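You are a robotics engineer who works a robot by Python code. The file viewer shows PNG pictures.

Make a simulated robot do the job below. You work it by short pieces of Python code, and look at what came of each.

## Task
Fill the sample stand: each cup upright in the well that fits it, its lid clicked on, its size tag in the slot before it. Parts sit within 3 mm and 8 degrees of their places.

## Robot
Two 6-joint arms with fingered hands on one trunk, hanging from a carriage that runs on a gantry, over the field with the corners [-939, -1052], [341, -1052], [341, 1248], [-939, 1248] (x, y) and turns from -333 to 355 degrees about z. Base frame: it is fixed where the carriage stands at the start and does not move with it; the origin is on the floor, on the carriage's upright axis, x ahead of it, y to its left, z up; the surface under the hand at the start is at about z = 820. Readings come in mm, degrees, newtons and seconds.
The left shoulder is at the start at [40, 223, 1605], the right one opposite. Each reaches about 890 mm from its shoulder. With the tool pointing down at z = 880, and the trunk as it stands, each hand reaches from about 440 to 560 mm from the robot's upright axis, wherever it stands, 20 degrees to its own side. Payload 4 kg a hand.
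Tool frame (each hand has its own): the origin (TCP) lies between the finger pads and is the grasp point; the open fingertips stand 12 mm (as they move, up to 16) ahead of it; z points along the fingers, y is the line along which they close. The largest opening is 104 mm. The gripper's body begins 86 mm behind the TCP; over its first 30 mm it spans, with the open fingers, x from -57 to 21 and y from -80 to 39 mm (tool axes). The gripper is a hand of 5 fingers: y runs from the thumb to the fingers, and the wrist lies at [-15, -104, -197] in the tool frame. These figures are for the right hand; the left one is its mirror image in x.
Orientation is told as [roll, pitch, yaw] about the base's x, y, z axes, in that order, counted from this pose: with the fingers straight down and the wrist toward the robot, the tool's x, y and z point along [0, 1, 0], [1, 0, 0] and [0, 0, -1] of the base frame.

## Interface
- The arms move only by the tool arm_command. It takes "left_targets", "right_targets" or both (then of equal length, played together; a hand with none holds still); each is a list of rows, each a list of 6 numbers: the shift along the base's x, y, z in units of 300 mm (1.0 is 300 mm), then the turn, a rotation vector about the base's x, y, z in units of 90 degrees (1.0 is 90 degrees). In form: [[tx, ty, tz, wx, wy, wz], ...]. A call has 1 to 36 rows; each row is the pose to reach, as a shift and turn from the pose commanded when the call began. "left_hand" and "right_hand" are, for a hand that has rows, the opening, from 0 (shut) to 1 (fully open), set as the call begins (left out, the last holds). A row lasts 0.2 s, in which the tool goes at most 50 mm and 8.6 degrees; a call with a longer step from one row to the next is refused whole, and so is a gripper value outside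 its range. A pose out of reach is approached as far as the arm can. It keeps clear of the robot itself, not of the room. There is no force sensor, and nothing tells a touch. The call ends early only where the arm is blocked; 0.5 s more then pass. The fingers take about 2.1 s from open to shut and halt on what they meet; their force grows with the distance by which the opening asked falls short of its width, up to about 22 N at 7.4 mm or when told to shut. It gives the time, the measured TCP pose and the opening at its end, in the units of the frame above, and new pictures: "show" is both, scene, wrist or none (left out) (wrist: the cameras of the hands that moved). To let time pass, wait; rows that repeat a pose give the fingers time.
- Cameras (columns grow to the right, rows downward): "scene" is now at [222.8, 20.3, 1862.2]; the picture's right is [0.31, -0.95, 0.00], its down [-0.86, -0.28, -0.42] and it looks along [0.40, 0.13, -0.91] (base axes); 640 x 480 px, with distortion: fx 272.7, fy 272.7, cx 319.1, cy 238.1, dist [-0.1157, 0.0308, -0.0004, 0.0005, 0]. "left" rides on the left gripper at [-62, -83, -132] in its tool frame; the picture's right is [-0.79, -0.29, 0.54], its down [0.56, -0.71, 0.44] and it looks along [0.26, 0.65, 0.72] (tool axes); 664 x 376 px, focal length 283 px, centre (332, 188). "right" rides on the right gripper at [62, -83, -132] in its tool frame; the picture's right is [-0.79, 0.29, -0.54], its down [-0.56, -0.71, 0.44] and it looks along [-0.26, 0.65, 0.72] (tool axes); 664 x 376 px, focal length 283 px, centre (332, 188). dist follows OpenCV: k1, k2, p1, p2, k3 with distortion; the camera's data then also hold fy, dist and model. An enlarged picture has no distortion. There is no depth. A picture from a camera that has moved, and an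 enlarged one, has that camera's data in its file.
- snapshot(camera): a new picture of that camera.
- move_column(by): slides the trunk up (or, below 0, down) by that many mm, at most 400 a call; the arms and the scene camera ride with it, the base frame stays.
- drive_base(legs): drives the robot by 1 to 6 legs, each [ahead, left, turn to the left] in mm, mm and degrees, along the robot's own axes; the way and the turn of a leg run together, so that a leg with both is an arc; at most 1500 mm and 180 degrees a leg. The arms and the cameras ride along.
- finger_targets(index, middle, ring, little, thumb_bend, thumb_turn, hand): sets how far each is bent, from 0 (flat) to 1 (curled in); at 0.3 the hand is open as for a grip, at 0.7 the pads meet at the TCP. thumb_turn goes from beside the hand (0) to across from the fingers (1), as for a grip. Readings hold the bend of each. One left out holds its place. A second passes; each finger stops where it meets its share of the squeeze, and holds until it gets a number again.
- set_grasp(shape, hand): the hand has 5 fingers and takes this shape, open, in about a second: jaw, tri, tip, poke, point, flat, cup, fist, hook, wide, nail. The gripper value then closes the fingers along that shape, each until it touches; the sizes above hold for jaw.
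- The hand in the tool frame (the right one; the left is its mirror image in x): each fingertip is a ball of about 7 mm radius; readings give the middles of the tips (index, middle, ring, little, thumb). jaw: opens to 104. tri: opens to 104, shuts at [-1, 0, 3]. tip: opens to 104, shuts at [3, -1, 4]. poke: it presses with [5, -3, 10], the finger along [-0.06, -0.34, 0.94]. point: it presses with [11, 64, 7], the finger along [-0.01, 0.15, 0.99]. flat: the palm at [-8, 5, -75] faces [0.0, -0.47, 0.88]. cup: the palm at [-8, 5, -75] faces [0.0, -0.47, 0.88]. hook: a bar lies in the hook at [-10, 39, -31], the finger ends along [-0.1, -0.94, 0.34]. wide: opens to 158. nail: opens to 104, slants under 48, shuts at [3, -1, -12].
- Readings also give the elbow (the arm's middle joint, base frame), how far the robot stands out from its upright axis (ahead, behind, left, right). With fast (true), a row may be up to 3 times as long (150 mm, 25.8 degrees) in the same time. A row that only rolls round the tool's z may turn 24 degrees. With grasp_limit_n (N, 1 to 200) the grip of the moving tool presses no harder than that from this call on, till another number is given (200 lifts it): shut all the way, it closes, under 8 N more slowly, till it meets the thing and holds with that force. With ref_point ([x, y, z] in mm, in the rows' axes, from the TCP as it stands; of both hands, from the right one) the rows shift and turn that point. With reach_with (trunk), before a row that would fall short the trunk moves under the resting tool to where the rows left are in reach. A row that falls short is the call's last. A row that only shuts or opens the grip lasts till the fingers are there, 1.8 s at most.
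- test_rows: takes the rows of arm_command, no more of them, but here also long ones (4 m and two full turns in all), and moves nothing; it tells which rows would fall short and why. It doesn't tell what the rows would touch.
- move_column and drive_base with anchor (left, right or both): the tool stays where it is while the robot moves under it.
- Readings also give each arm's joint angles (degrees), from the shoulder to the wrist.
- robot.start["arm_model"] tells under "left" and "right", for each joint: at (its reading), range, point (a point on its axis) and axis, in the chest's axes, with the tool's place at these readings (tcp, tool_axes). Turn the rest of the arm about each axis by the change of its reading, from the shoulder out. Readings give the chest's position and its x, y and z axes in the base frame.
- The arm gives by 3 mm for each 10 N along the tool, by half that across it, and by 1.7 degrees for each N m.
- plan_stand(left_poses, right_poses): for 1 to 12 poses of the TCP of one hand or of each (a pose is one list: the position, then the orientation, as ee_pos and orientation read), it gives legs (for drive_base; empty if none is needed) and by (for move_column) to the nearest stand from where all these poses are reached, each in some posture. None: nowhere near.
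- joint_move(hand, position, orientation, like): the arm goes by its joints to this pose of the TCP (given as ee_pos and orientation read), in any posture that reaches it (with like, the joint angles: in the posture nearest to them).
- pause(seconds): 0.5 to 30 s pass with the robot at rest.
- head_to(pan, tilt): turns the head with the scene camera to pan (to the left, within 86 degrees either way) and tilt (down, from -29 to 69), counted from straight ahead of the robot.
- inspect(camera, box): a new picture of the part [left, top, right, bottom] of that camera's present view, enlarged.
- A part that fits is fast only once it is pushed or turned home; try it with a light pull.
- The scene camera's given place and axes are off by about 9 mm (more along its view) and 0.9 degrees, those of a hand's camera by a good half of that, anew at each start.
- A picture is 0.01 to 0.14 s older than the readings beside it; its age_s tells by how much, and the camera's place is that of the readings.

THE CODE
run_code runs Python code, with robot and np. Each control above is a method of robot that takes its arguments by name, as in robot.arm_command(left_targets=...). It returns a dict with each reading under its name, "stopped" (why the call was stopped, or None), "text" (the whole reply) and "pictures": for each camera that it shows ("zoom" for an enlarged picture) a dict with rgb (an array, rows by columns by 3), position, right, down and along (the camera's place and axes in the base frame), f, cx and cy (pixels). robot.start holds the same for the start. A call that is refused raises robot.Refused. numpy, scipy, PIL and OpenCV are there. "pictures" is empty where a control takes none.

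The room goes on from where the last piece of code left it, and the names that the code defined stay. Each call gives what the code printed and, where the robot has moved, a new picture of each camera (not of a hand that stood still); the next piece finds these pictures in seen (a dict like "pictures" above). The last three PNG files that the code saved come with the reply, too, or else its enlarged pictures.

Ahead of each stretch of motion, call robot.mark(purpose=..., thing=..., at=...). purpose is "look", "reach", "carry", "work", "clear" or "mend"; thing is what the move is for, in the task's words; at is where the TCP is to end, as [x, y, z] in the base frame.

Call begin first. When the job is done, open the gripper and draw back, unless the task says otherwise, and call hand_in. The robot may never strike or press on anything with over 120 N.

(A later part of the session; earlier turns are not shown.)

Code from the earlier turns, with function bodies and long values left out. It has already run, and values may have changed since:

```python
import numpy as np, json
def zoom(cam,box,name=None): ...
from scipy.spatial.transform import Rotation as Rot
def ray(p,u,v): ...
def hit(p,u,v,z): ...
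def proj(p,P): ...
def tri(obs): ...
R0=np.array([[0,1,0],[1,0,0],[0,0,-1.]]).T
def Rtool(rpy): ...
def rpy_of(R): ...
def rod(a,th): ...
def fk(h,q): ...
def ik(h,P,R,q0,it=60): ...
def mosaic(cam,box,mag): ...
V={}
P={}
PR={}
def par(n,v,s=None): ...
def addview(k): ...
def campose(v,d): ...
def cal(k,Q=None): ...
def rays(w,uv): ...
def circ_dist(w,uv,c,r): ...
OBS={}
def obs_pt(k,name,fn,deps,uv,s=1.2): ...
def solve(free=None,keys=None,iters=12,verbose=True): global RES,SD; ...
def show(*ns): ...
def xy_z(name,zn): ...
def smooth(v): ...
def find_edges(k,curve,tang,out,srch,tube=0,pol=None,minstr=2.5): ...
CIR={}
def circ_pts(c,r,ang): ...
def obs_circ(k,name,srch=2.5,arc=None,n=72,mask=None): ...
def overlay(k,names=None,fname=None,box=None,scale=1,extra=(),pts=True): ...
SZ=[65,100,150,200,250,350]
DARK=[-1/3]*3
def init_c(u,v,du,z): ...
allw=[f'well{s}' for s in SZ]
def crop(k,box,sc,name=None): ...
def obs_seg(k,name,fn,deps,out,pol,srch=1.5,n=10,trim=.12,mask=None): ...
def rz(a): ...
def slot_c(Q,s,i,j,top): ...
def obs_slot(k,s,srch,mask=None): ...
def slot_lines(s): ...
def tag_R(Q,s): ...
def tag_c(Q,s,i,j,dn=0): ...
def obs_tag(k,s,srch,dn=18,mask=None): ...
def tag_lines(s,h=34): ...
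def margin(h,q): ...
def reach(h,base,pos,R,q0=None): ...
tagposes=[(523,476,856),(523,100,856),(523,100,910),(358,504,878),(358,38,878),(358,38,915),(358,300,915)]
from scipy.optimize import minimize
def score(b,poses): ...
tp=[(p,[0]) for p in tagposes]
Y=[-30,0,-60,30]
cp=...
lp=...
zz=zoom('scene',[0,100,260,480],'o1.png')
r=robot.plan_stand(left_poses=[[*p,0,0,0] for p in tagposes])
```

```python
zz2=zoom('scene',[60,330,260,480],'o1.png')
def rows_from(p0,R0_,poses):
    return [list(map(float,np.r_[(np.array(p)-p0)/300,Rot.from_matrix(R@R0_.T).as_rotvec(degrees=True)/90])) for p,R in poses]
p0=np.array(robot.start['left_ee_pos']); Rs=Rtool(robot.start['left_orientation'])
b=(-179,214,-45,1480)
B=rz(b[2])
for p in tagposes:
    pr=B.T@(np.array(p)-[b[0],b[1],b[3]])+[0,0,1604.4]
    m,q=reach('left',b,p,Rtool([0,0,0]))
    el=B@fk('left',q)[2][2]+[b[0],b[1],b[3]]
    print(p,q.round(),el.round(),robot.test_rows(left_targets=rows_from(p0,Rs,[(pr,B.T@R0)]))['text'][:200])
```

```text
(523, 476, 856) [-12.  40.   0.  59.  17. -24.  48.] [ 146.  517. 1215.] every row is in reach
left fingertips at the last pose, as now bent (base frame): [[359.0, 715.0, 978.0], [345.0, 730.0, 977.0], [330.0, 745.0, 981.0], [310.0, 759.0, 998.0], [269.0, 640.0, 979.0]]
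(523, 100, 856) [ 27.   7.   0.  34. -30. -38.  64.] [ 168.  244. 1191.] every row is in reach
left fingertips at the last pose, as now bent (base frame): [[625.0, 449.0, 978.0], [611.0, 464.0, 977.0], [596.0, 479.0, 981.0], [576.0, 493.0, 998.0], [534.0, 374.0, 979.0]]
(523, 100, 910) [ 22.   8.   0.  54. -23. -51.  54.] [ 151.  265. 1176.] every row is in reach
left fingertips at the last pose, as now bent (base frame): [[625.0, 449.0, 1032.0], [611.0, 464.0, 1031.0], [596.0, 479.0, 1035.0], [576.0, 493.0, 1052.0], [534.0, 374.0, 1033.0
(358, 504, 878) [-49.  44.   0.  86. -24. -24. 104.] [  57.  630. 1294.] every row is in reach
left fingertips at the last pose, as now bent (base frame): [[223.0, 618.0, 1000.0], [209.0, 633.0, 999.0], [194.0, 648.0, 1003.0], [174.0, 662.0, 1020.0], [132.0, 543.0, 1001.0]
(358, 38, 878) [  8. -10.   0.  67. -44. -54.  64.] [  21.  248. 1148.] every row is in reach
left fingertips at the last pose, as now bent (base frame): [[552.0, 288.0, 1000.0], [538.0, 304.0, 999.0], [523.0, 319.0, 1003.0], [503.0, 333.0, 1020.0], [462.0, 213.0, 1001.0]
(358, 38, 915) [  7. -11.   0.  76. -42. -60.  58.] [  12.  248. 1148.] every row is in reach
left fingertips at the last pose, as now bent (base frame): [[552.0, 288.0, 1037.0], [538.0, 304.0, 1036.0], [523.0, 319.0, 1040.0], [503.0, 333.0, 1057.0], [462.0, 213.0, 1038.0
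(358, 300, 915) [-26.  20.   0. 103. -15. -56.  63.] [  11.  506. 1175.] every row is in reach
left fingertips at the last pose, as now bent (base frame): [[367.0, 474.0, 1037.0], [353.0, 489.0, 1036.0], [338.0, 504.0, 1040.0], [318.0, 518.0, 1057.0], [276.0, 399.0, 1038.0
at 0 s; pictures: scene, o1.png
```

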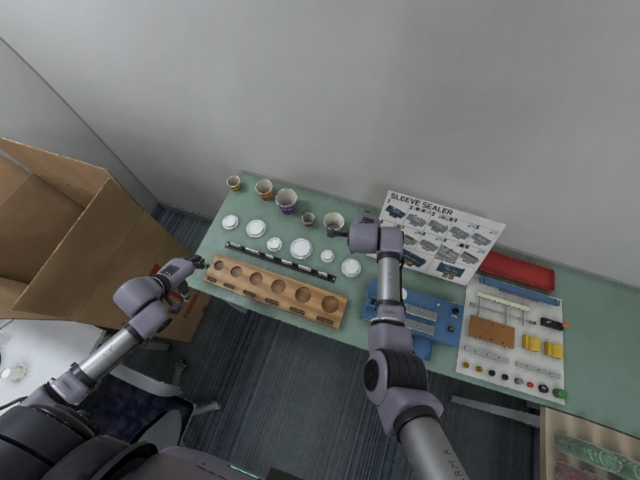

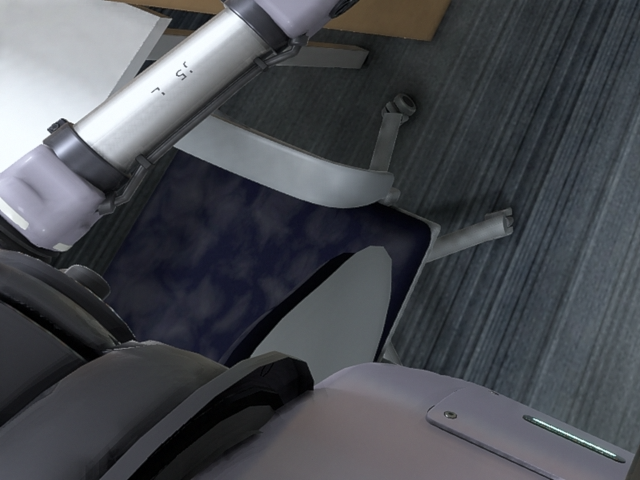

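```python
for z in(850,950,1050,1150): print(z,hit(zz2,380,248,z).round(),hit(zz2,390,290,z).round(),hit(zz2,250,345,z).round(),hit(zz2,380,360,z).round())
print('seat corner',hit(zz2,438,228,450).round(),hit(zz2,385,360,450).round(),'wheels',hit(zz2,400,105,30).round(),hit(zz2,505,222,50).round())
zz3=zoom('scene',[130,400,430,480],'o1.png')
```

```text
850 [-82. 423. 850.] [-113.  391.  850.] [-204.  511.  850.] [-172.  368.  850.]
950 [-51. 383. 950.] [-80. 354. 950.] [-162.  463.  950.] [-133.  334.  950.]
1050 [ -21.  343. 1050.] [ -47.  318. 1050.] [-120.  414. 1050.] [ -94.  299. 1050.]
1150 [   9.  304. 1150.] [ -13.  281. 1150.] [ -78.  366. 1150.] [ -55.  265. 1150.]
seat corner [-149.  507.  450.] [-325.  498.  450.] wheels [-79. 850.  30.] [-202.  517.   50.]
at 0 s; pictures: o1.png
```

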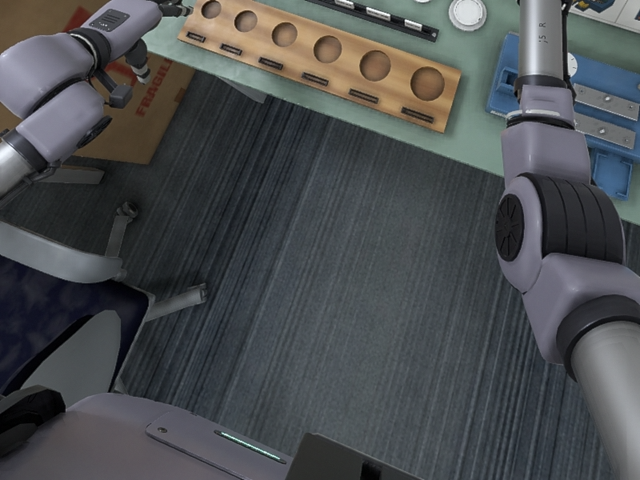

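```python
LAST=dict(robot.start); LOG=[]
def keep(r):
    global LAST
    LAST={**LAST,**{k:v for k,v in r.items() if k!='pictures'}}; LOG.append({k:v for k,v in r.items() if k not in('pictures','text')})
    if r.get('stopped'): print('STOPPED:',r['stopped'])
    return r
def state():
    print('t',LAST['clock'],'L',LAST['left_ee_pos'],LAST['left_orientation'],'open',LAST['left_opening'],'base',LAST['robot x, y, heading'],'chest z',LAST['chest position'][2],'q',LAST['left_joint angles'])
def leg_to(x,y,hd):
    bx,by,h=LAST['robot x, y, heading']; d=hd-h; v=rz(-h-d/2)@np.array([x-bx,y-by,0]); k=np.sinc(np.radians(d/2)/np.pi)
    return [float(v[0]/k),float(v[1]/k),float(d)]
robot.mark(purpose='reach',thing='200 ml size tag',at=[523,476,856])
lg=leg_to(-179,214,-45); print(lg)
r=keep(robot.drive_base(legs=[lg])); print(r['text'])
```

```text
[-252.74650075730287, 131.35904472297716, -44.9]
clock: 2.7
left_ee_pos: [355.4, 304.4, 1070.7]
left_orientation: [0.0, 0.0, -45.2]
left_opening: 104.0
left_shape: jaw
left_bend: [0.3, 0.3, 0.3, 0.3, 0.3, 0.98]
left_fingertips: [[-10.2, 58.8, 3.3], [10.4, 59.2, 3.3], [30.8, 59.1, 0.0], [54.5, 54.2, -17.4], [0.6, -59.0, 2.3]]
left_joint angles: [-37.7, 42.8, 0.0, 110.9, 18.8, -33.7, 26.0]
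left_elbow: [79.1, 599.3, 1385.6]
right_ee_pos: [273.7, -215.3, 1066.3]
right_orientation: [0.0, -0.1, -45.2]
right_opening: 103.6
right_shape: jaw
right_bend: [0.3, 0.3, 0.3, 0.3, 0.3, 0.98]
right_fingertips: [[12.0, 58.7, 2.9], [-9.9, 58.7, 4.7], [-30.7, 58.5, 0.6], [-54.3, 55.3, -17.3], [0.8, -58.6, 2.8]]
right_joint angles: [30.7, -17.2, 0.0, 51.4, 156.4, 47.3, -165.5]
right_elbow: [-96.9, -35.9, 1335.9]
trunk travel left (down, up): [-778.0, 22.0]
robot x, y, heading: [-175.8, 209.2, -45.2]
stands out: [698.0, 163.0, 533.0, 292.0]
chest position: [-176.6, 212.4, 1606.3]
chest axes: [[0.7042, -0.71, -0.0001], [0.71, 0.7042, 0.0], [0.0, 0.0, 1.0]]
head pan, tilt: [17.9, 65.0]
at 3 s; pictures: scene, right, left
```

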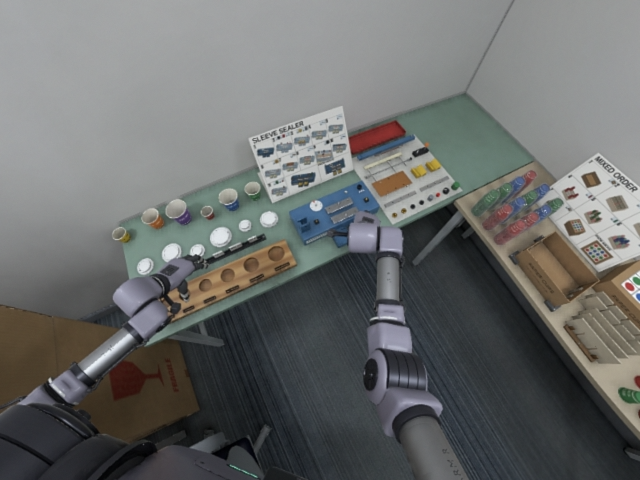

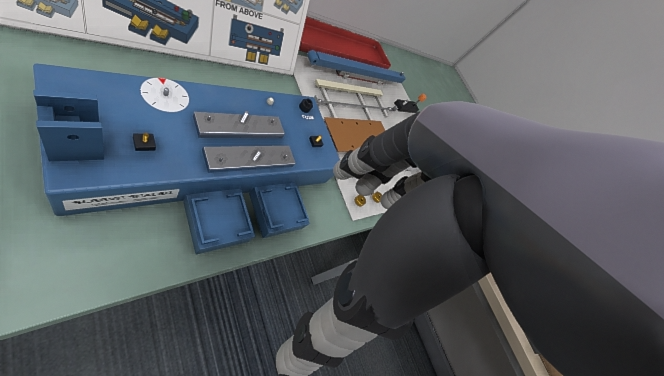

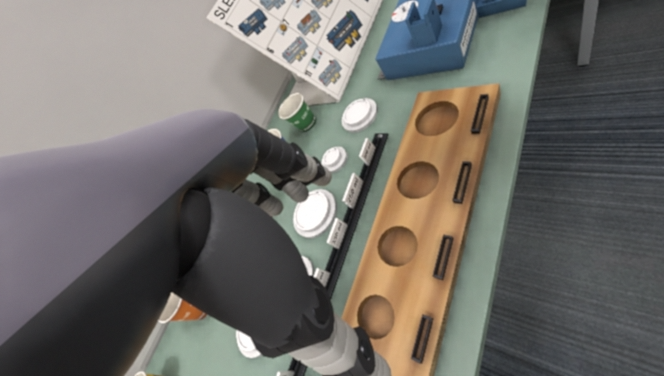

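```python
def newview(k,cam,box,mag):
    V[k]=mosaic(cam,box,mag); V[k]['state']=dict(LAST); addview(k)
    if cam=='scene': PR['v_'+k][1][:3]=1.
    return V[k]
newview('s1','scene',[105,175,305,325],6); newview('l1','left',[230,70,510,376],4)
alln=allw+[f'{a}{s}' for s in SZ for a in('lidtop','dome','rim')]
ex=sum([slot_lines(s)+tag_lines(s) for s in SZ],[])
overlay('s1',alln,'o1.png',extra=ex,scale=.8); overlay('l1',alln,'o2.png',extra=ex,scale=.9);
zz4=zoom('scene',[140,390,340,480],'o3.png')
print(V['l1']['position'],V['s1']['position'])
```

```text
[ 254.1  319.3 1203.8] [  -6.2   68.5 1862.2]
at 3 s; pictures: o1.png, o2.png, o3.png
```

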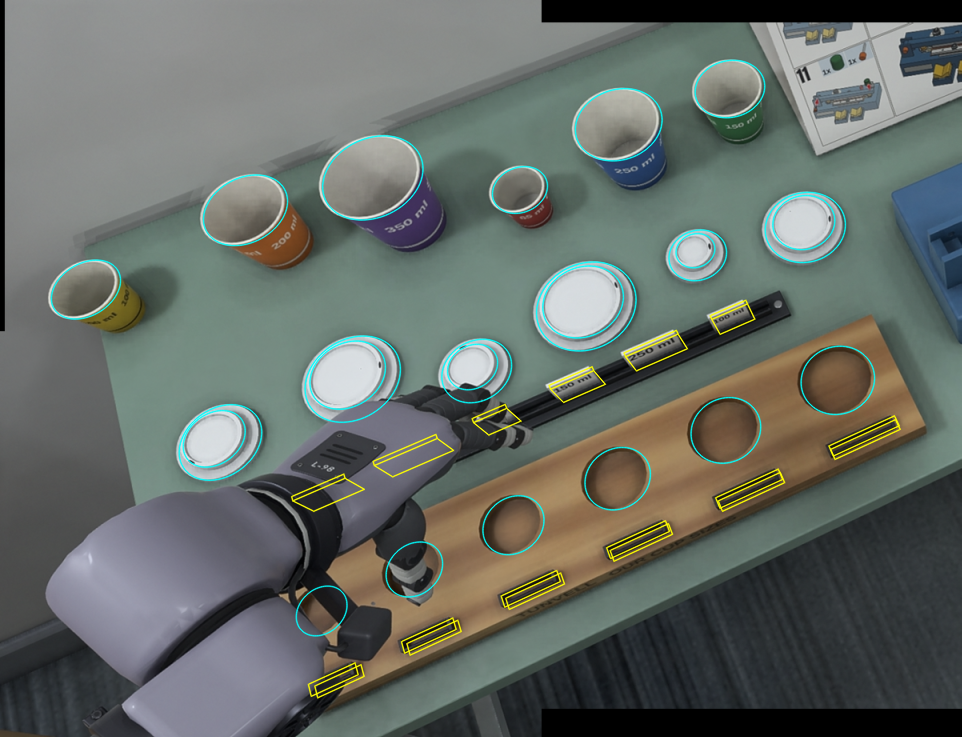

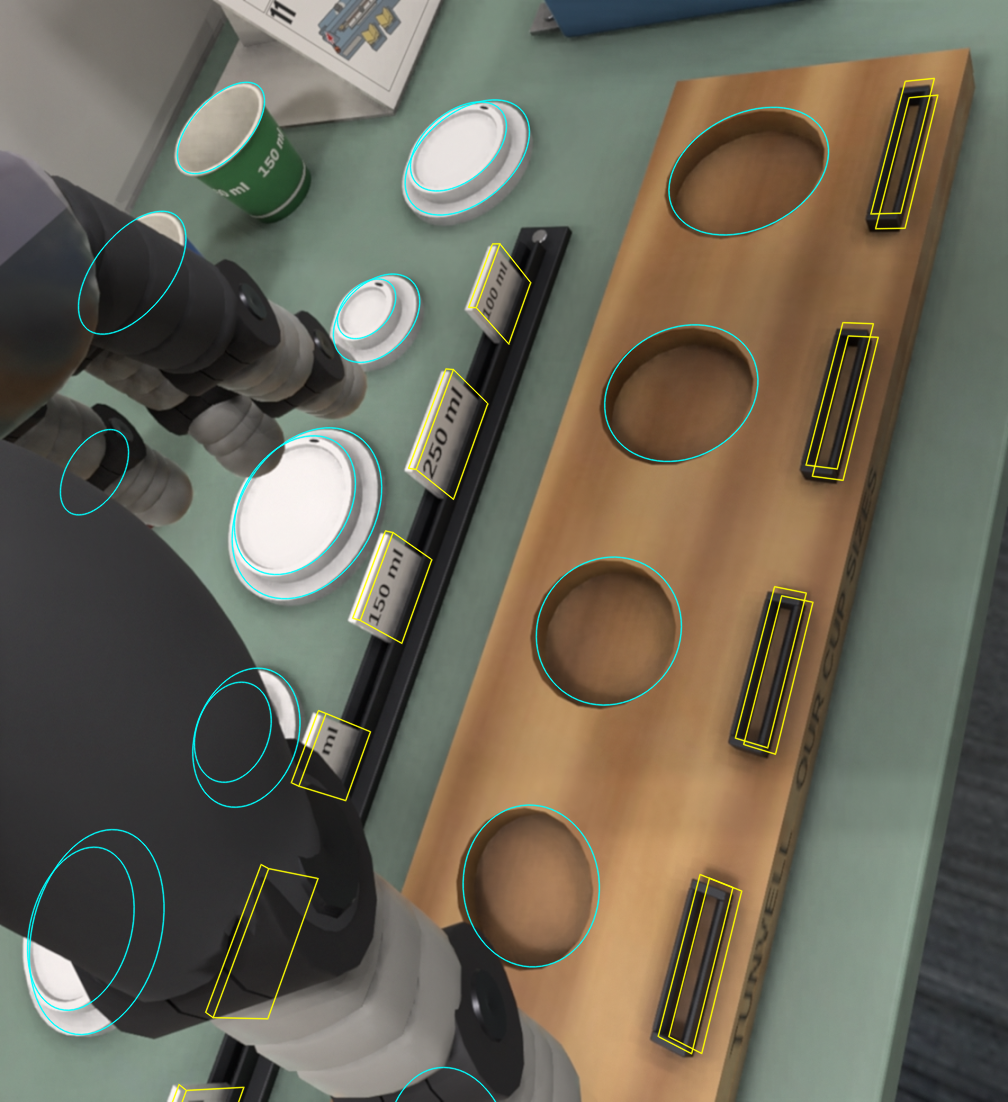

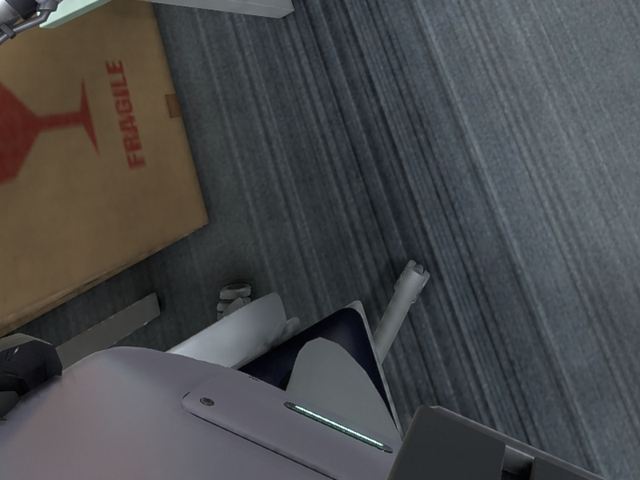

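```python
def add_obs(k,sr,wells=(),slots=(),tags=(),lids=(),cups=(),mask=None):
    for s in wells: obs_circ(k,f'well{s}',sr,n=48,mask=mask)
    for s in slots: obs_slot(k,s,min(sr,1.5),mask=mask)
    for s in tags: obs_tag(k,s,min(sr,1.5),mask=mask)
    for s in lids:
        for a in(['lidtop','dome'] if sr>1.6 else['lidtop','dome','lidbot','domein']): obs_circ(k,f'{a}{s}',sr,n=36,mask=mask)
    for s in cups:
        obs_circ(k,f'rim{s}',sr,n=36,mask=mask)
        if sr<1.6: obs_circ(k,f'base{s}',sr,n=36,mask=mask)
add_obs('s1',3.5,wells=[150,200,250,350],cups=SZ); add_obs('l1',3.5,wells=[150,200,250,350],cups=[150]); solve()
for sr in(1.5,1):
    add_obs('s1',sr,wells=[150,200,250,350],slots=[100,150,200,250,350],tags=[150,250,100],lids=[150,350,65,200],cups=SZ)
    add_obs('l1',sr,wells=[150,200,250,350],slots=[150,200,250,350],tags=[150,250,100],lids=[65,200],cups=[150]); solve()
show('m_scene','m_left','m_right','zt','zs','Sdx','Sw','Sh','Sdl','W200','T200',*['v_'+k for k in V])
def calz(z,cam): z=dict(z); z['cam']=cam; return cal(z)
print('chair top',tri([(calz(zz2,'scene'),375,247),(calz(zz4,'scene'),318,339)]),'seat',tri([(calz(zz2,'scene'),438,228),(calz(zz4,'scene'),358,301)]))
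for k in('l0','l1'):
    v=V[k]; print(v['position'],v['right'],v['down'],v['along'])
```

```text
iters 6 rms 0.47 n 4398 worst [((None, 'tie65'), 2.5), (('r0', 'base65'), 2.4), (('l0', 'slot65b'), 2.1), (('s0', 'base200'), 1.9), (('s0', 'dome150'), 1.6)]
iters 8 rms 0.49 n 5459 worst [(('r0', 'base65'), 2.9), (('l0', 'slot65b'), 2.3), (('s0', 'base200'), 1.9), ((None, 'tie65'), 1.7), (('s0', 'dome150'), 1.6)]
iters 8 rms 0.51 n 5464 worst [(('r0', 'base65'), 3.0), (('l0', 'slot65b'), 2.3), (('s0', 'base200'), 1.9), (('s0', 'dome150'), 1.6), ((None, 'tie65'), 1.6)]
m_scene [-0.09  1.59 -1.96 -0.23  0.07 -0.61] +- [1.78 1.88 3.82 0.06 0.1  0.18]
m_left [ 1.14 -4.53  5.49  0.07  0.26 -0.13] +- [1.33 1.15 1.67 0.11 0.1  0.14]
m_right [-1.86 -0.13  1.76 -0.27  0.12 -0.21] +- [2.04 1.73 2.22 0.13 0.12 0.15]
zt [821.66] +- [2.8]
zs [847.6] +- [2.7]
Sdx [62.78] +- [0.32]
Sw [5.28] +- [0.05]
Sh [9.12] +- [0.2]
Sdl [3.89] +- [0.07]
W200 [423.95 245.4 ] +- [1.46 1.13]
T200 [525.07 473.82 861.39] +- [2.   1.61 2.68]
v_s0 [-0.18 -0.12 -0.11 -0.02  0.01 -0.01] +- [0.47 0.47 0.46 0.05 0.05 0.04]
v_l0 [ 0.13 -0.1   0.1   0.04  0.01  0.05] +- [0.44 0.45 0.42 0.04 0.05 0.04]
v_r0 [-0.05 -0.    0.02 -0.01  0.   -0.01] +- [0.5  0.5  0.5  0.06 0.06 0.06]
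v_s1 [ 0.71  0.56  0.42  0.01 -0.01  0.  ] +- [0.75 0.76 0.57 0.05 0.05 0.04]
v_l1 [-0.1  -0.02 -0.04 -0.04 -0.   -0.05] +- [0.44 0.45 0.42 0.04 0.05 0.04]
chair top (array([-151.84,  494.12,  650.17]), [2.9, 2.9]) seat (array([-161.65,  497.82,  436.58]), [0.1, 0.1])
[ 227.   381.  1203.8] [-0.29 -0.79 -0.54] [-0.71  0.56 -0.44] [ 0.65  0.26 -0.72]
[ 254.1  319.3 1203.8] [-0.76 -0.35 -0.54] [-0.1   0.89 -0.44] [ 0.64 -0.28 -0.72]
at 3 s; pictures: none, as the robot has not moved
```

```python
V['l0']['state']=dict(robot.start); V['r0']['state']=dict(robot.start); V['s0']['state']=dict(robot.start)
def camR(v):
    U,_,Vt=np.linalg.svd(np.stack([v['right'],v['down'],v['along']],1)); return U@Vt
for k in('l0','l1'):
    st=V[k]['state']; Rt=Rtool(st['left_orientation']); print(Rt.T@(V[k]['position']-st['left_ee_pos'])); print(np.round(Rt.T@camR(V[k]),4).tolist())
# nominal mount from the start pose (tool exactly straight down)
MOUNT_R=R0.T@camR(V['l0']); MOUNT_P=np.array([-61.6,-83.0,-133.3])
def toolpose(v):
    R=camR(v)@MOUNT_R.T; return np.array(v['position'])-R@MOUNT_P,R
def ball(w,c,r=7):
    d=c-w['position']; d/=np.linalg.norm(d); a=np.cross(d,[0,0,1.]); a/=np.linalg.norm(a); b=np.cross(d,a); t=np.linspace(0,6.2832,40)[:,None]
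    return c+r*(a*np.cos(t)+b*np.sin(t))
def tips(k):
    v=V[k] if isinstance(k,str) else k
    p,R=toolpose(v); return p+np.array(v['state']['left_fingertips'])@R.T
w=cal('l1'); overlay('l1',[],'o1.png',box=[0,250,480,640],scale=2,extra=[ball(w,c) for c in tips('l1')]);
w=cal('s1'); overlay('s1',[],'o2.png',box=[440,450,720,790],scale=2.5,extra=[ball(w,c) for c in tips('l1')]);
```

```text
[ -61.47  -83.4  -133.61]
[[-0.7898, 0.557, 0.2569], [-0.2879, -0.7064, 0.6466], [0.5417, 0.4367, 0.7183]]
[ -61.38  -81.95 -133.1 ]
[[-0.7877, 0.5599, 0.2568], [-0.29, -0.7049, 0.6474], [0.5435, 0.4355, 0.7176]]
at 3 s; pictures: o1.png, o2.png
```

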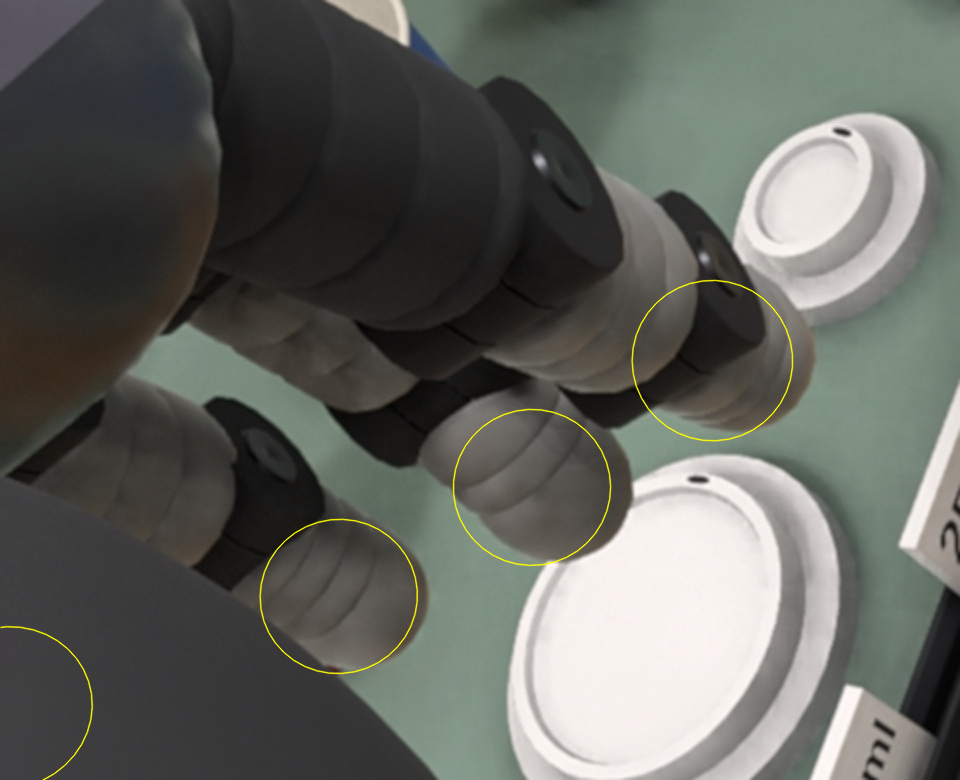

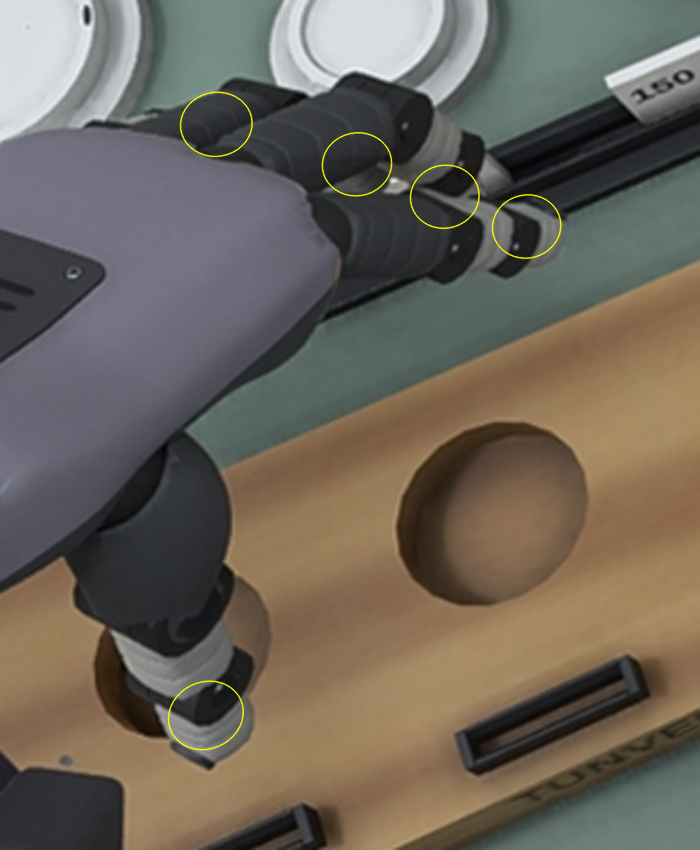

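```python
from scipy.spatial.transform import Slerp
MOUNT_P=np.array([-61.6,-82.8,-132.5])
CAMV=None
def pose():
    """tool pose from the left camera's data (finer than the readings)"""
    global CAMV
    CAMV=robot.snapshot(camera='left')['pictures']['left']; return toolpose(CAMV)
def make_path(p0,Ra,wps,Rb,vmax=42,v0=14,vend=8,rad=35,acc=14,rot_span=(0,1)):
    pts=[np.array(p0,float)]+[np.array(w,float) for w in wps]; dense=[pts[0]]
    for i in range(1,len(pts)-1):
        a,b,c=pts[i-1:i+2]; la,lc=np.linalg.norm(b-a),np.linalg.norm(c-b); r=min(rad[i-1] if np.ndim(rad) else rad,la*(.5 if i>1 else .9),lc*(.5 if i<len(pts)-2 else .9))
        s,e=b+(a-b)*r/la,b+(c-b)*r/lc
        for t in np.linspace(0,1,12): dense.append((1-t)**2*s+2*t*(1-t)*b+t*t*e)
    dense.append(pts[-1]); dense=np.array(dense); S=np.r_[0,np.cumsum(np.linalg.norm(np.diff(dense,axis=0),axis=1)+1e-9)]; L=S[-1]
    rv=Rot.from_matrix(Rb@Ra.T).as_rotvec(degrees=True); ang=np.linalg.norm(rv); span=(rot_span[1]-rot_span[0])
    g=np.linspace(0,L,400); v=np.minimum(vmax,np.minimum(np.sqrt(v0**2+2*acc*g),np.sqrt(vend**2+2*acc*.6*(L-g))))
    if ang>.5: v=np.where((g>=rot_span[0]*L-25)&(g<=rot_span[1]*L+25),np.minimum(v,7.8*L*span/ang),v)
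    T=np.r_[0,np.cumsum(np.diff(g)/((v[1:]+v[:-1])/2))]; n=max(1,int(np.ceil(T[-1]))); ss=np.interp(np.linspace(0,T[-1],n+1)[1:],T,g)
    out=[]
    for s in ss:
        p=np.array([np.interp(s,S,dense[:,j]) for j in range(3)]); f=np.clip((s/L-rot_span[0])/span,0,1)
        out.append((p,Rot.from_rotvec(rv*f,degrees=True).as_matrix()@Ra))
    return out
def report():
    p,R=pose(); print('t',LAST['clock'],'tcp',p,'rpy',rpy_of(R),'read',LAST['left_ee_pos'],'open',LAST['left_opening'],'tips',LAST['left_fingertips']); return p,R
def go(wps,Rb=None,hand=None,limit=None,test=True,hold=0,quiet=False,**kw):
    p0,Ra=pose(); Rb=Ra if Rb is None else (Rtool(Rb) if np.ndim(Rb)==1 else Rb)
    path=make_path(p0,Ra,wps,Rb,**kw); path+=[path[-1]]*hold; rows=rows_from(p0,Ra,path)
    if test:
        t=robot.test_rows(left_targets=rows)['text']
        if not t.startswith('every row is in reach'): raise RuntimeError(t)
    a=dict(left_targets=rows)
    if hand is not None: a['left_hand']=float(hand)
    if limit is not None: a['grasp_limit_n']=limit
    keep(robot.arm_command(**a))
    if not quiet: print(len(rows),'rows'); return report()
def grip(hand,limit=None):
    a=dict(left_targets=[[0]*6],left_hand=float(hand))
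    if limit is not None: a['grasp_limit_n']=limit
    keep(robot.arm_command(**a)); return report()
keep(robot.move_column(by=-124)); state()
keep(robot.set_grasp(shape='tri',hand='left')); report(); print(LAST['left_bend'])
T=P['T200'].copy()
go([[T[0]-20,T[1]-10,925],[T[0],T[1],898]],[0,0,0],hand=.28,rot_span=(0,.9));
print(LAST['left_bend'])
```

```text
t 4.7 L [355.1, 304.1, 947.4] [0.0, 0.0, -45.3] open 104.0 base [-175.9, 209.5, -45.3] chest z 1481.4 q [-37.8, 42.9, 0.0, 111.0, 18.8, -33.7, 26.1]
t 5.6 tcp [355.11 304.48 948.26] rpy [  0.    -0.11 -45.31] read [355.2, 304.2, 947.1] open 104.1 tips [[-10.2, 58.8, 3.3], [10.4, 59.2, 3.3], [26.1, -7.6, -52.1], [41.6, -10.0, -55.6], [0.6, -59.0, 2.3]]
[0.3, 0.3, 0.94, 0.92, 0.3, 0.98]
9 rows
t 7.9 tcp [523.67 473.26 898.71] rpy [0.14 0.09 0.1 ] read [523.5, 473.0, 897.4] open 30.6 tips [[-6.6, 21.2, 3.2], [9.8, 22.3, 2.9], [26.5, -6.8, -54.4], [41.7, -10.1, -63.3], [0.6, -22.5, 3.8]]
[0.59, 0.59, 0.95, 0.96, 0.58, 1.0]
at 8 s; pictures: scene, right, left
```

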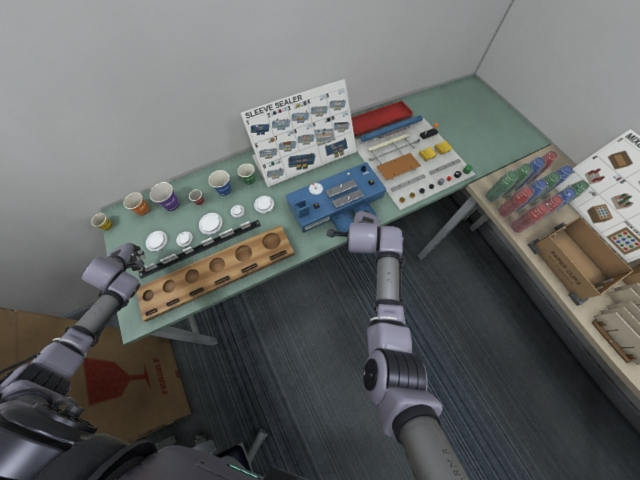

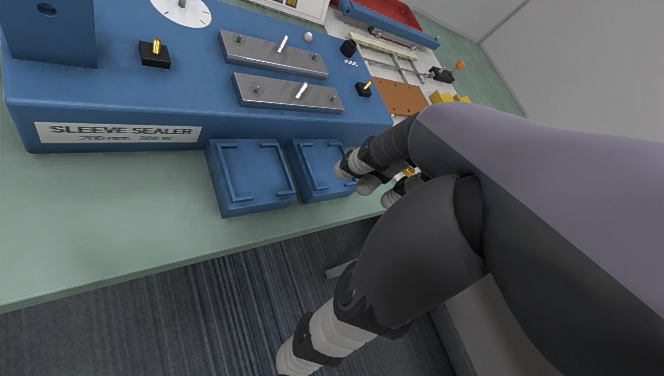

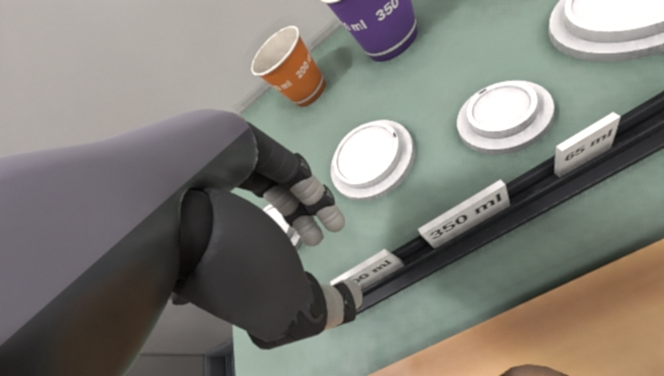

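```python
newview('l2','left',[240,0,664,330],3.5)
add_obs('l2',3,lids=[250,100],cups=[200]); solve()
for sr in(1.5,1):
    add_obs('l2',sr,lids=[250,100],cups=[200],tags=[350,65]); obs_circ('l2','base350',sr); obs_circ('l2','lidbot350',sr); solve()
show('m_scene','m_left','zt','zs','T200','T350','W200','v_l2','v_l1','v_l0')
w=cal('l2'); overlay('l2',[],'o1.png',box=[100,560,1000,1140],scale=1.1,extra=[ball(w,c) for c in tips('l2')]+sum([tag_lines(s) for s in SZ],[]));
```

```text
iters 8 rms 0.59 n 5642 worst [(('r0', 'base65'), 3.1), (('l2', 'dome100'), 2.7), (('l0', 'slot65b'), 2.3), (('s0', 'base200'), 1.9), (('l2', 'dome250'), 1.8)]
iters 8 rms 0.53 n 5799 worst [(('r0', 'base65'), 3.1), (('l0', 'slot65b'), 2.3), (('s0', 'base200'), 1.9), (('s0', 'dome150'), 1.6), ((None, 'tie65'), 1.6)]
iters 8 rms 0.51 n 5798 worst [(('r0', 'base65'), 3.1), (('l0', 'slot65b'), 2.3), (('s0', 'base200'), 1.9), (('s0', 'dome150'), 1.6), ((None, 'tie65'), 1.5)]
m_scene [ 0.64  0.79 -3.9  -0.24  0.07 -0.6 ] +- [1.3  1.51 2.49 0.06 0.08 0.13]
m_left [ 0.81 -4.47  5.54  0.05  0.29 -0.11] +- [1.26 1.1  1.64 0.08 0.07 0.1 ]
zt [820.44] +- [2.2]
zs [846.55] +- [2.18]
T200 [526.1  474.48 860.35] +- [1.04 1.03 2.19]
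T350 [525.83 399.32 860.71] +- [1.02 1.   2.19]
W200 [424.65 245.35] +- [0.95 0.92]
v_l2 [ 0.04  0.07 -0.11 -0.03  0.03  0.02] +- [0.4  0.4  0.47 0.04 0.04 0.04]
v_l1 [-0.08 -0.05 -0.05 -0.03 -0.01 -0.07] +- [0.42 0.44 0.41 0.04 0.04 0.04]
v_l0 [ 0.06 -0.15  0.21  0.05 -0.01  0.04] +- [0.38 0.38 0.39 0.04 0.04 0.04]
at 8 s; pictures: o1.png
```

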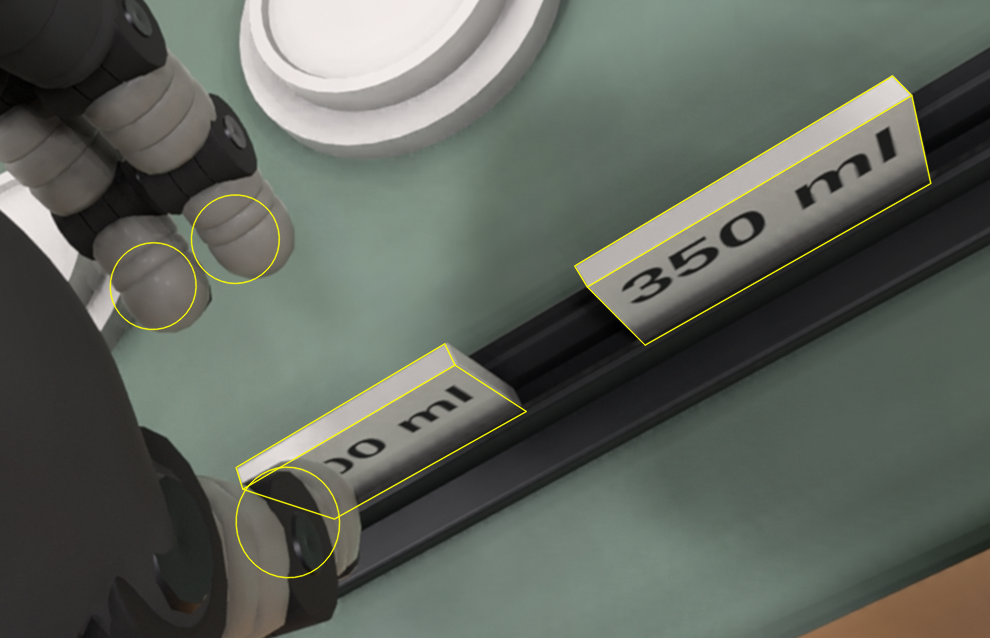

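```python
def obs_tip(k,i,uv,smm=1.3):
    X=tips(k)[i]; w=cal(k); s=smm*w['f']/((X-w['position'])@w['along'])
    obs_pt(k,f'tip{i}',lambda Q,X=X:X,[],uv,s)
for i,(u,v) in enumerate([(735,350),(553,482),(350,594)]): obs_tip('l1',i,(u/2,250+v/2))
for i,(u,v) in {0:(249,235),1:(164,287),4:(309,519)}.items(): obs_tip('l2',i,(100+u/1.1,560+v/1.1))
for k in V:
    if k[0]=='l': PR['v_'+k][1][:3]=.3
solve(); show('m_left','zt','zs','T200','W200')
print({k:RES[k] for k in RES if str(k[1]).startswith('tip')})
```

```text
iters 8 rms 0.52 n 5810 worst [(('r0', 'base65'), 3.1), (('l0', 'slot65b'), 2.3), (('s0', 'base200'), 1.9), (('s0', 'dome150'), 1.6), ((None, 'tie65'), 1.6)]
m_left [-0.58 -4.96  4.33  0.    0.25 -0.17] +- [0.5  0.47 0.88 0.06 0.06 0.07]
zt [822.19] +- [1.06]
zs [848.28] +- [1.04]
T200 [526.1  475.37 862.1 ] +- [0.66 0.54 1.07]
W200 [424.93 246.02] +- [0.67 0.45]
{('l1', 'tip0'): array([-0.57,  0.65]), ('l1', 'tip1'): array([-0.45,  0.25]), ('l1', 'tip2'): array([0.26, 0.  ]), ('l2', 'tip0'): array([-0.46,  0.54]), ('l2', 'tip1'): array([-0.07, -0.14]), ('l2', 'tip4'): array([-1.07,  0.12])}
at 8 s; pictures: none, as the robot has not moved
```

```python
T=P['T200'].copy()
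robot.mark(purpose='reach',thing='200 ml size tag',at=[float(T[0]+.4),float(T[1]-1),856.])
go([[T[0]+.4,T[1]-1,856]],[0,0,0],vend=6);
grip(0,10); print(LAST['left_bend'])
newview('l3','left',[270,170,470,330],4)
w=cal('l3'); overlay('l3',[],'o1.png',extra=[ball(w,c) for c in tips('l3')]+sum([tag_lines(s) for s in SZ],[]));
```

```text
3 rows
t 8.9 tcp [527.71 473.69 853.77] rpy [0.19 0.02 0.04] read [527.3, 474.5, 853.9] open 30.6 tips [[-6.6, 21.2, 3.2], [9.8, 22.3, 2.9], [26.5, -6.8, -54.4], [41.6, -10.1, -61.5], [0.6, -22.5, 3.8]]
t 11.0 tcp [527.66 473.68 853.85] rpy [ 0.2  -0.02  0.08] read [527.3, 474.4, 854.0] open 0.8 tips [[-5.6, 6.2, 4.5], [9.7, 5.8, 3.3], [26.7, -6.8, -59.7], [42.7, -10.0, -64.3], [-0.7, -8.5, 1.6]]
[0.7, 0.7, 0.98, 0.99, 0.69, 1.0]
at 11 s; pictures: scene, left, o1.png
```

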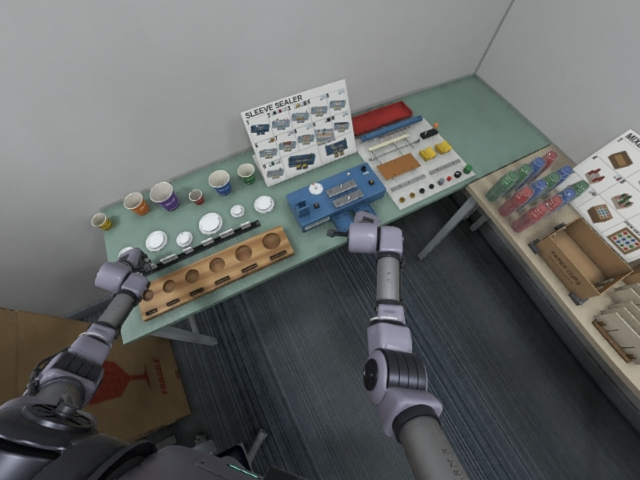

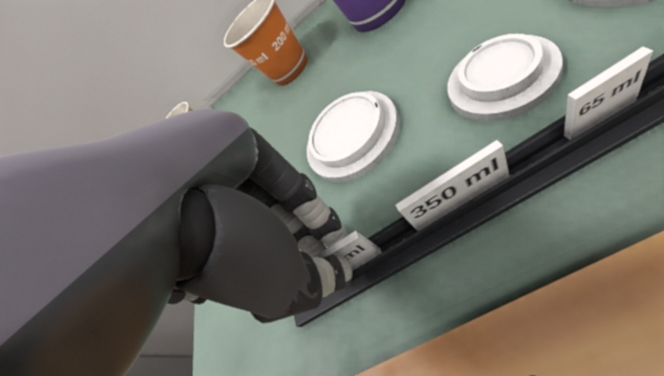

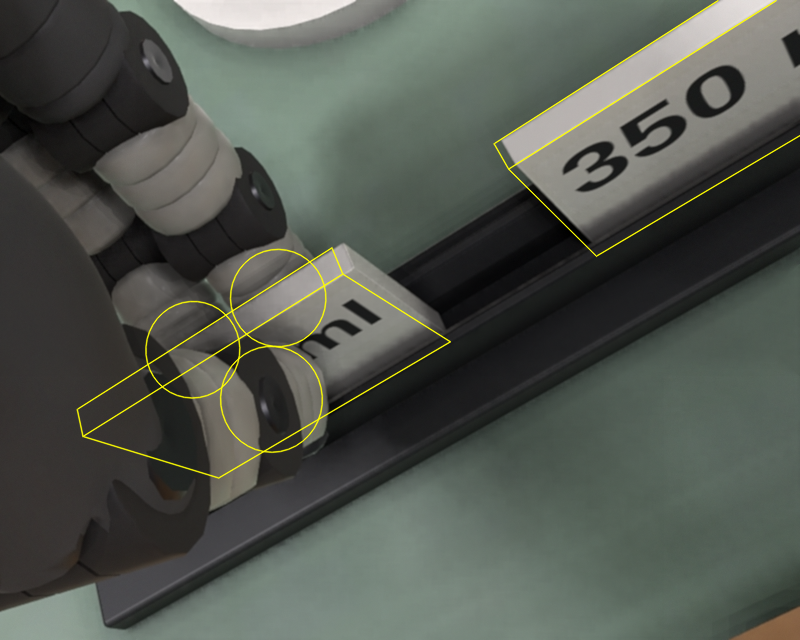

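```python
for k in V:
    if k[0]=='l': PR['v_'+k][1][:3]=.6
def vpose(k):
    """tool pose as located by the picture itself"""
    w=cal(k); v=V[k]; o0,Rc0=campose(v,P['m_left']); p,R=toolpose(v)
    Rc=np.stack([w['right'],w['down'],w['along']],1); D=Rc@Rc0.T
    return w['position']+D@(p-o0), D@R
newview('l3','left',[270,20,664,330],3)
for sr in(2.5,1.5,1):
    add_obs('l3',sr,lids=[250,100],cups=[200],tags=[350,65]); solve(free=['v_l3'],keys=[k for k in OBS if k[0]=='l3'],verbose=False)
solve(); show('m_left','zt','v_l2','v_l3')
for k in('l2','l3'): p,R=vpose(k); print(k,p,rpy_of(R),V[k]['state']['left_ee_pos'],toolpose(V[k])[0])
CMD=[vpose('l3')[0],Rtool([.1,0,0.05])]
def go(wps,Rb=None,hand=None,limit=None,test=True,hold=0,quiet=False,**kw):
    p0,Ra=CMD; Rb=Ra if Rb is None else (Rtool(Rb) if np.ndim(Rb)==1 else Rb)
    path=make_path(p0,Ra,wps,Rb,**kw); path+=[path[-1]]*hold; rows=rows_from(p0,Ra,path)
    if test:
        t=robot.test_rows(left_targets=rows)['text']
        if not t.startswith('every row is in reach'): raise RuntimeError(t)
    a=dict(left_targets=rows)
    if hand is not None: a['left_hand']=float(hand)
    if limit is not None: a['grasp_limit_n']=limit
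    r=keep(robot.arm_command(**a)); CMD[:]=[path[-1][0].copy(),path[-1][1].copy()]
    if r.get('stopped'): CMD[:]=pose()
    if not quiet: print(len(rows),'rows; cmd',CMD[0],rpy_of(CMD[1])); return report()
S=P['S200']; p=CMD[0]
robot.mark(purpose='carry',thing='200 ml size tag',at=[float(S[0]+1),float(S[1]-1),877.])
go([[p[0],p[1],912],[S[0]+1.5,S[1]-1.5,912],[S[0]+1.5,S[1]-1.5,894]],[0,0,P['Syaw'][0]],rad=[25,15],v0=8);
newview('l4','left',[280,60,664,376],3.5)
w=cal('l4'); overlay('l4',allw,'o1.png',extra=sum([slot_lines(s) for s in SZ],[]),scale=.8);
```

```text
iters 8 rms 0.51 n 6061 worst [(('r0', 'base65'), 3.1), (('l0', 'slot65b'), 2.3), (('s0', 'base200'), 1.9), (('s0', 'dome150'), 1.6), (('l3', 'lidbot250'), 1.6)]
m_left [-1.11 -4.66  4.67  0.01  0.28 -0.15] +- [0.57 0.54 1.09 0.07 0.06 0.09]
zt [821.25] +- [1.21]
v_l2 [ 0.2  -0.11  0.61 -0.02  0.03  0.02] +- [0.33 0.34 0.36 0.04 0.04 0.04]
v_l3 [-0.66  0.15 -0.49 -0.01 -0.    0.01] +- [0.32 0.33 0.39 0.04 0.04 0.04]
l2 [524.01 473.17 898.15] [0.13 0.13 0.08] [523.5, 473.0, 897.4] [523.67 473.26 898.71]
l3 [527.4  474.17 854.49] [ 0.21 -0.01  0.08] [527.3, 474.4, 854.0] [527.66 473.68 853.85]
11 rows; cmd [363.83 244.96 894.  ] [ 0.    0.   -0.29]
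t 13.7 tcp [363.82 246.68 894.49] rpy [-0.2  -0.   -0.38] read [363.7, 246.1, 892.7] open 1.4 tips [[-5.6, 6.2, 4.5], [9.7, 5.8, 3.3], [26.9, -5.5, -64.8], [43.0, -6.8, -71.0], [-0.7, -8.5, 1.6]]
at 14 s; pictures: scene, left, o1.png
```

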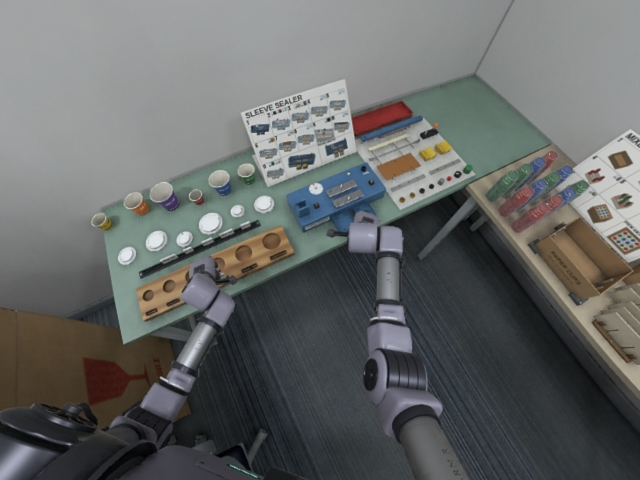

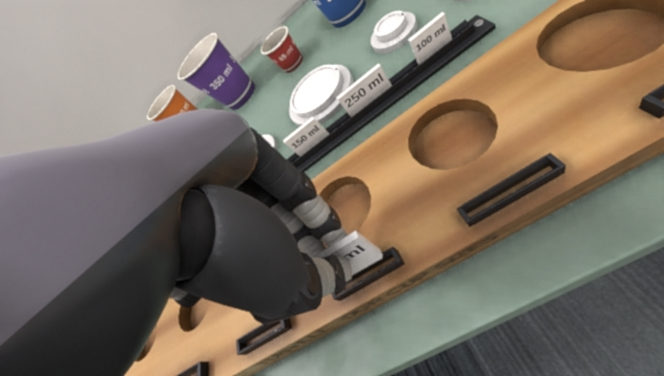

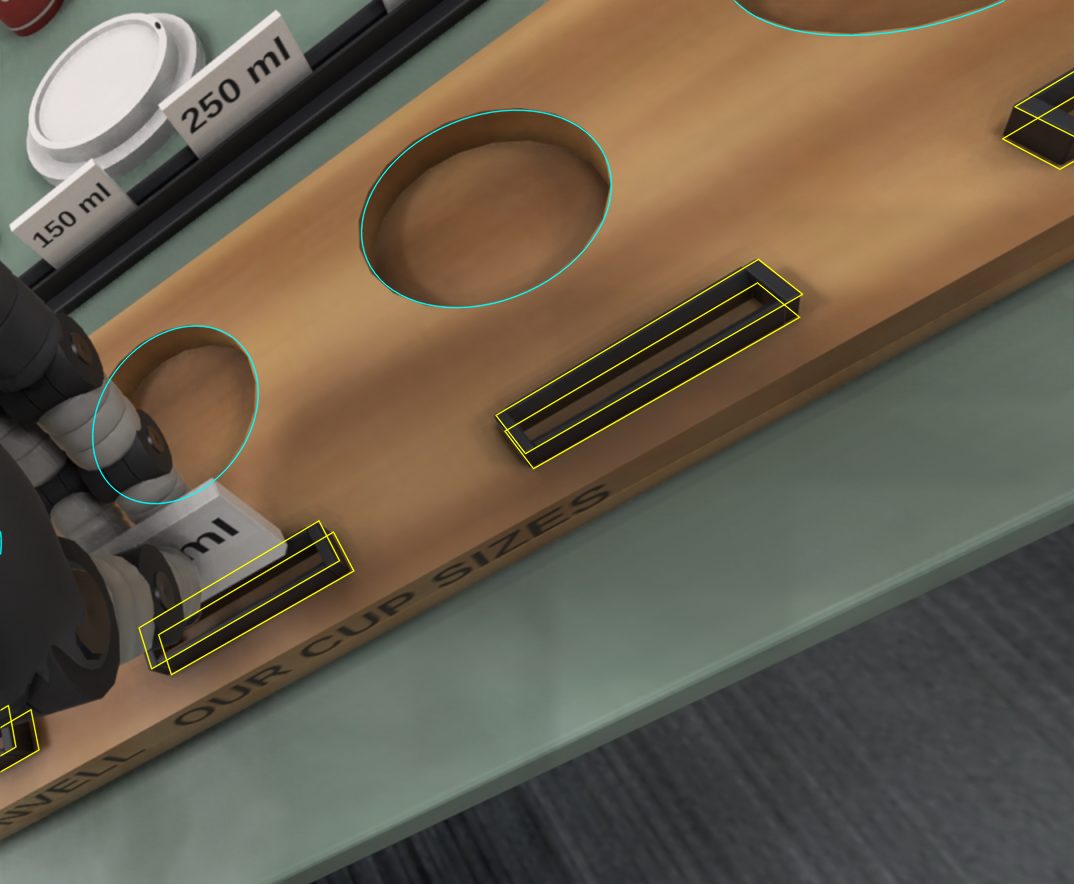

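```python
for sr in(2,1):
    add_obs('l4',sr,wells=[250],slots=[250],tags=[150,250]); obs_circ('l4','well350',sr); solve(free=['v_l4'],keys=[k for k in OBS if k[0]=='l4'],verbose=False)
solve(); show('m_left','zt','zs','Sh','Sw','Sdx','Sdl','S200','v_l4'); p,R=vpose('l4'); print(p,rpy_of(R))
def close(k,box,cam='left'):
    z=zoom(cam,box); z['cam']=cam; z['state']=dict(LAST); V[k+'z']=z; P['v_'+k+'z']=P['v_'+k]; return z
z=close('l4',[305,222,415,284])
p3,R3=vpose('l3')
carry=lambda X:(X-p3)@R3@R.T+p
overlay('l4z',[],'o1.png',scale=1.6)
overlay('l4z',[],'o2.png',scale=1.6,extra=[carry(X) for X in tag_lines(200,36)]+slot_lines(200));
zs_=zoom('scene',[160,240,266,320],'o3.png')
```

```text
iters 8 rms 0.52 n 6217 worst [(('r0', 'base65'), 3.1), (('l4', 'slot250l'), 2.6), (('l0', 'slot65b'), 2.4), (('s0', 'base200'), 1.9), (('s0', 'dome150'), 1.6)]
m_left [-1.01 -4.61  4.47  0.03  0.3  -0.1 ] +- [0.57 0.53 1.03 0.06 0.06 0.07]
zt [821.82] +- [1.1]
zs [848.01] +- [1.07]
Sh [9.25] +- [0.18]
Sw [5.3] +- [0.04]
Sdx [63.01] +- [0.11]
Sdl [3.87] +- [0.06]
S200 [361.98 246.62] +- [0.72 0.49]
v_l4 [ 0.46  0.12  0.49 -0.01 -0.    0.05] +- [0.38 0.36 0.31 0.05 0.05 0.04]
[363.89 246.55 893.85] [-0.17  0.02 -0.41]
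at 14 s; pictures: o1.png, o2.png, o3.png
```

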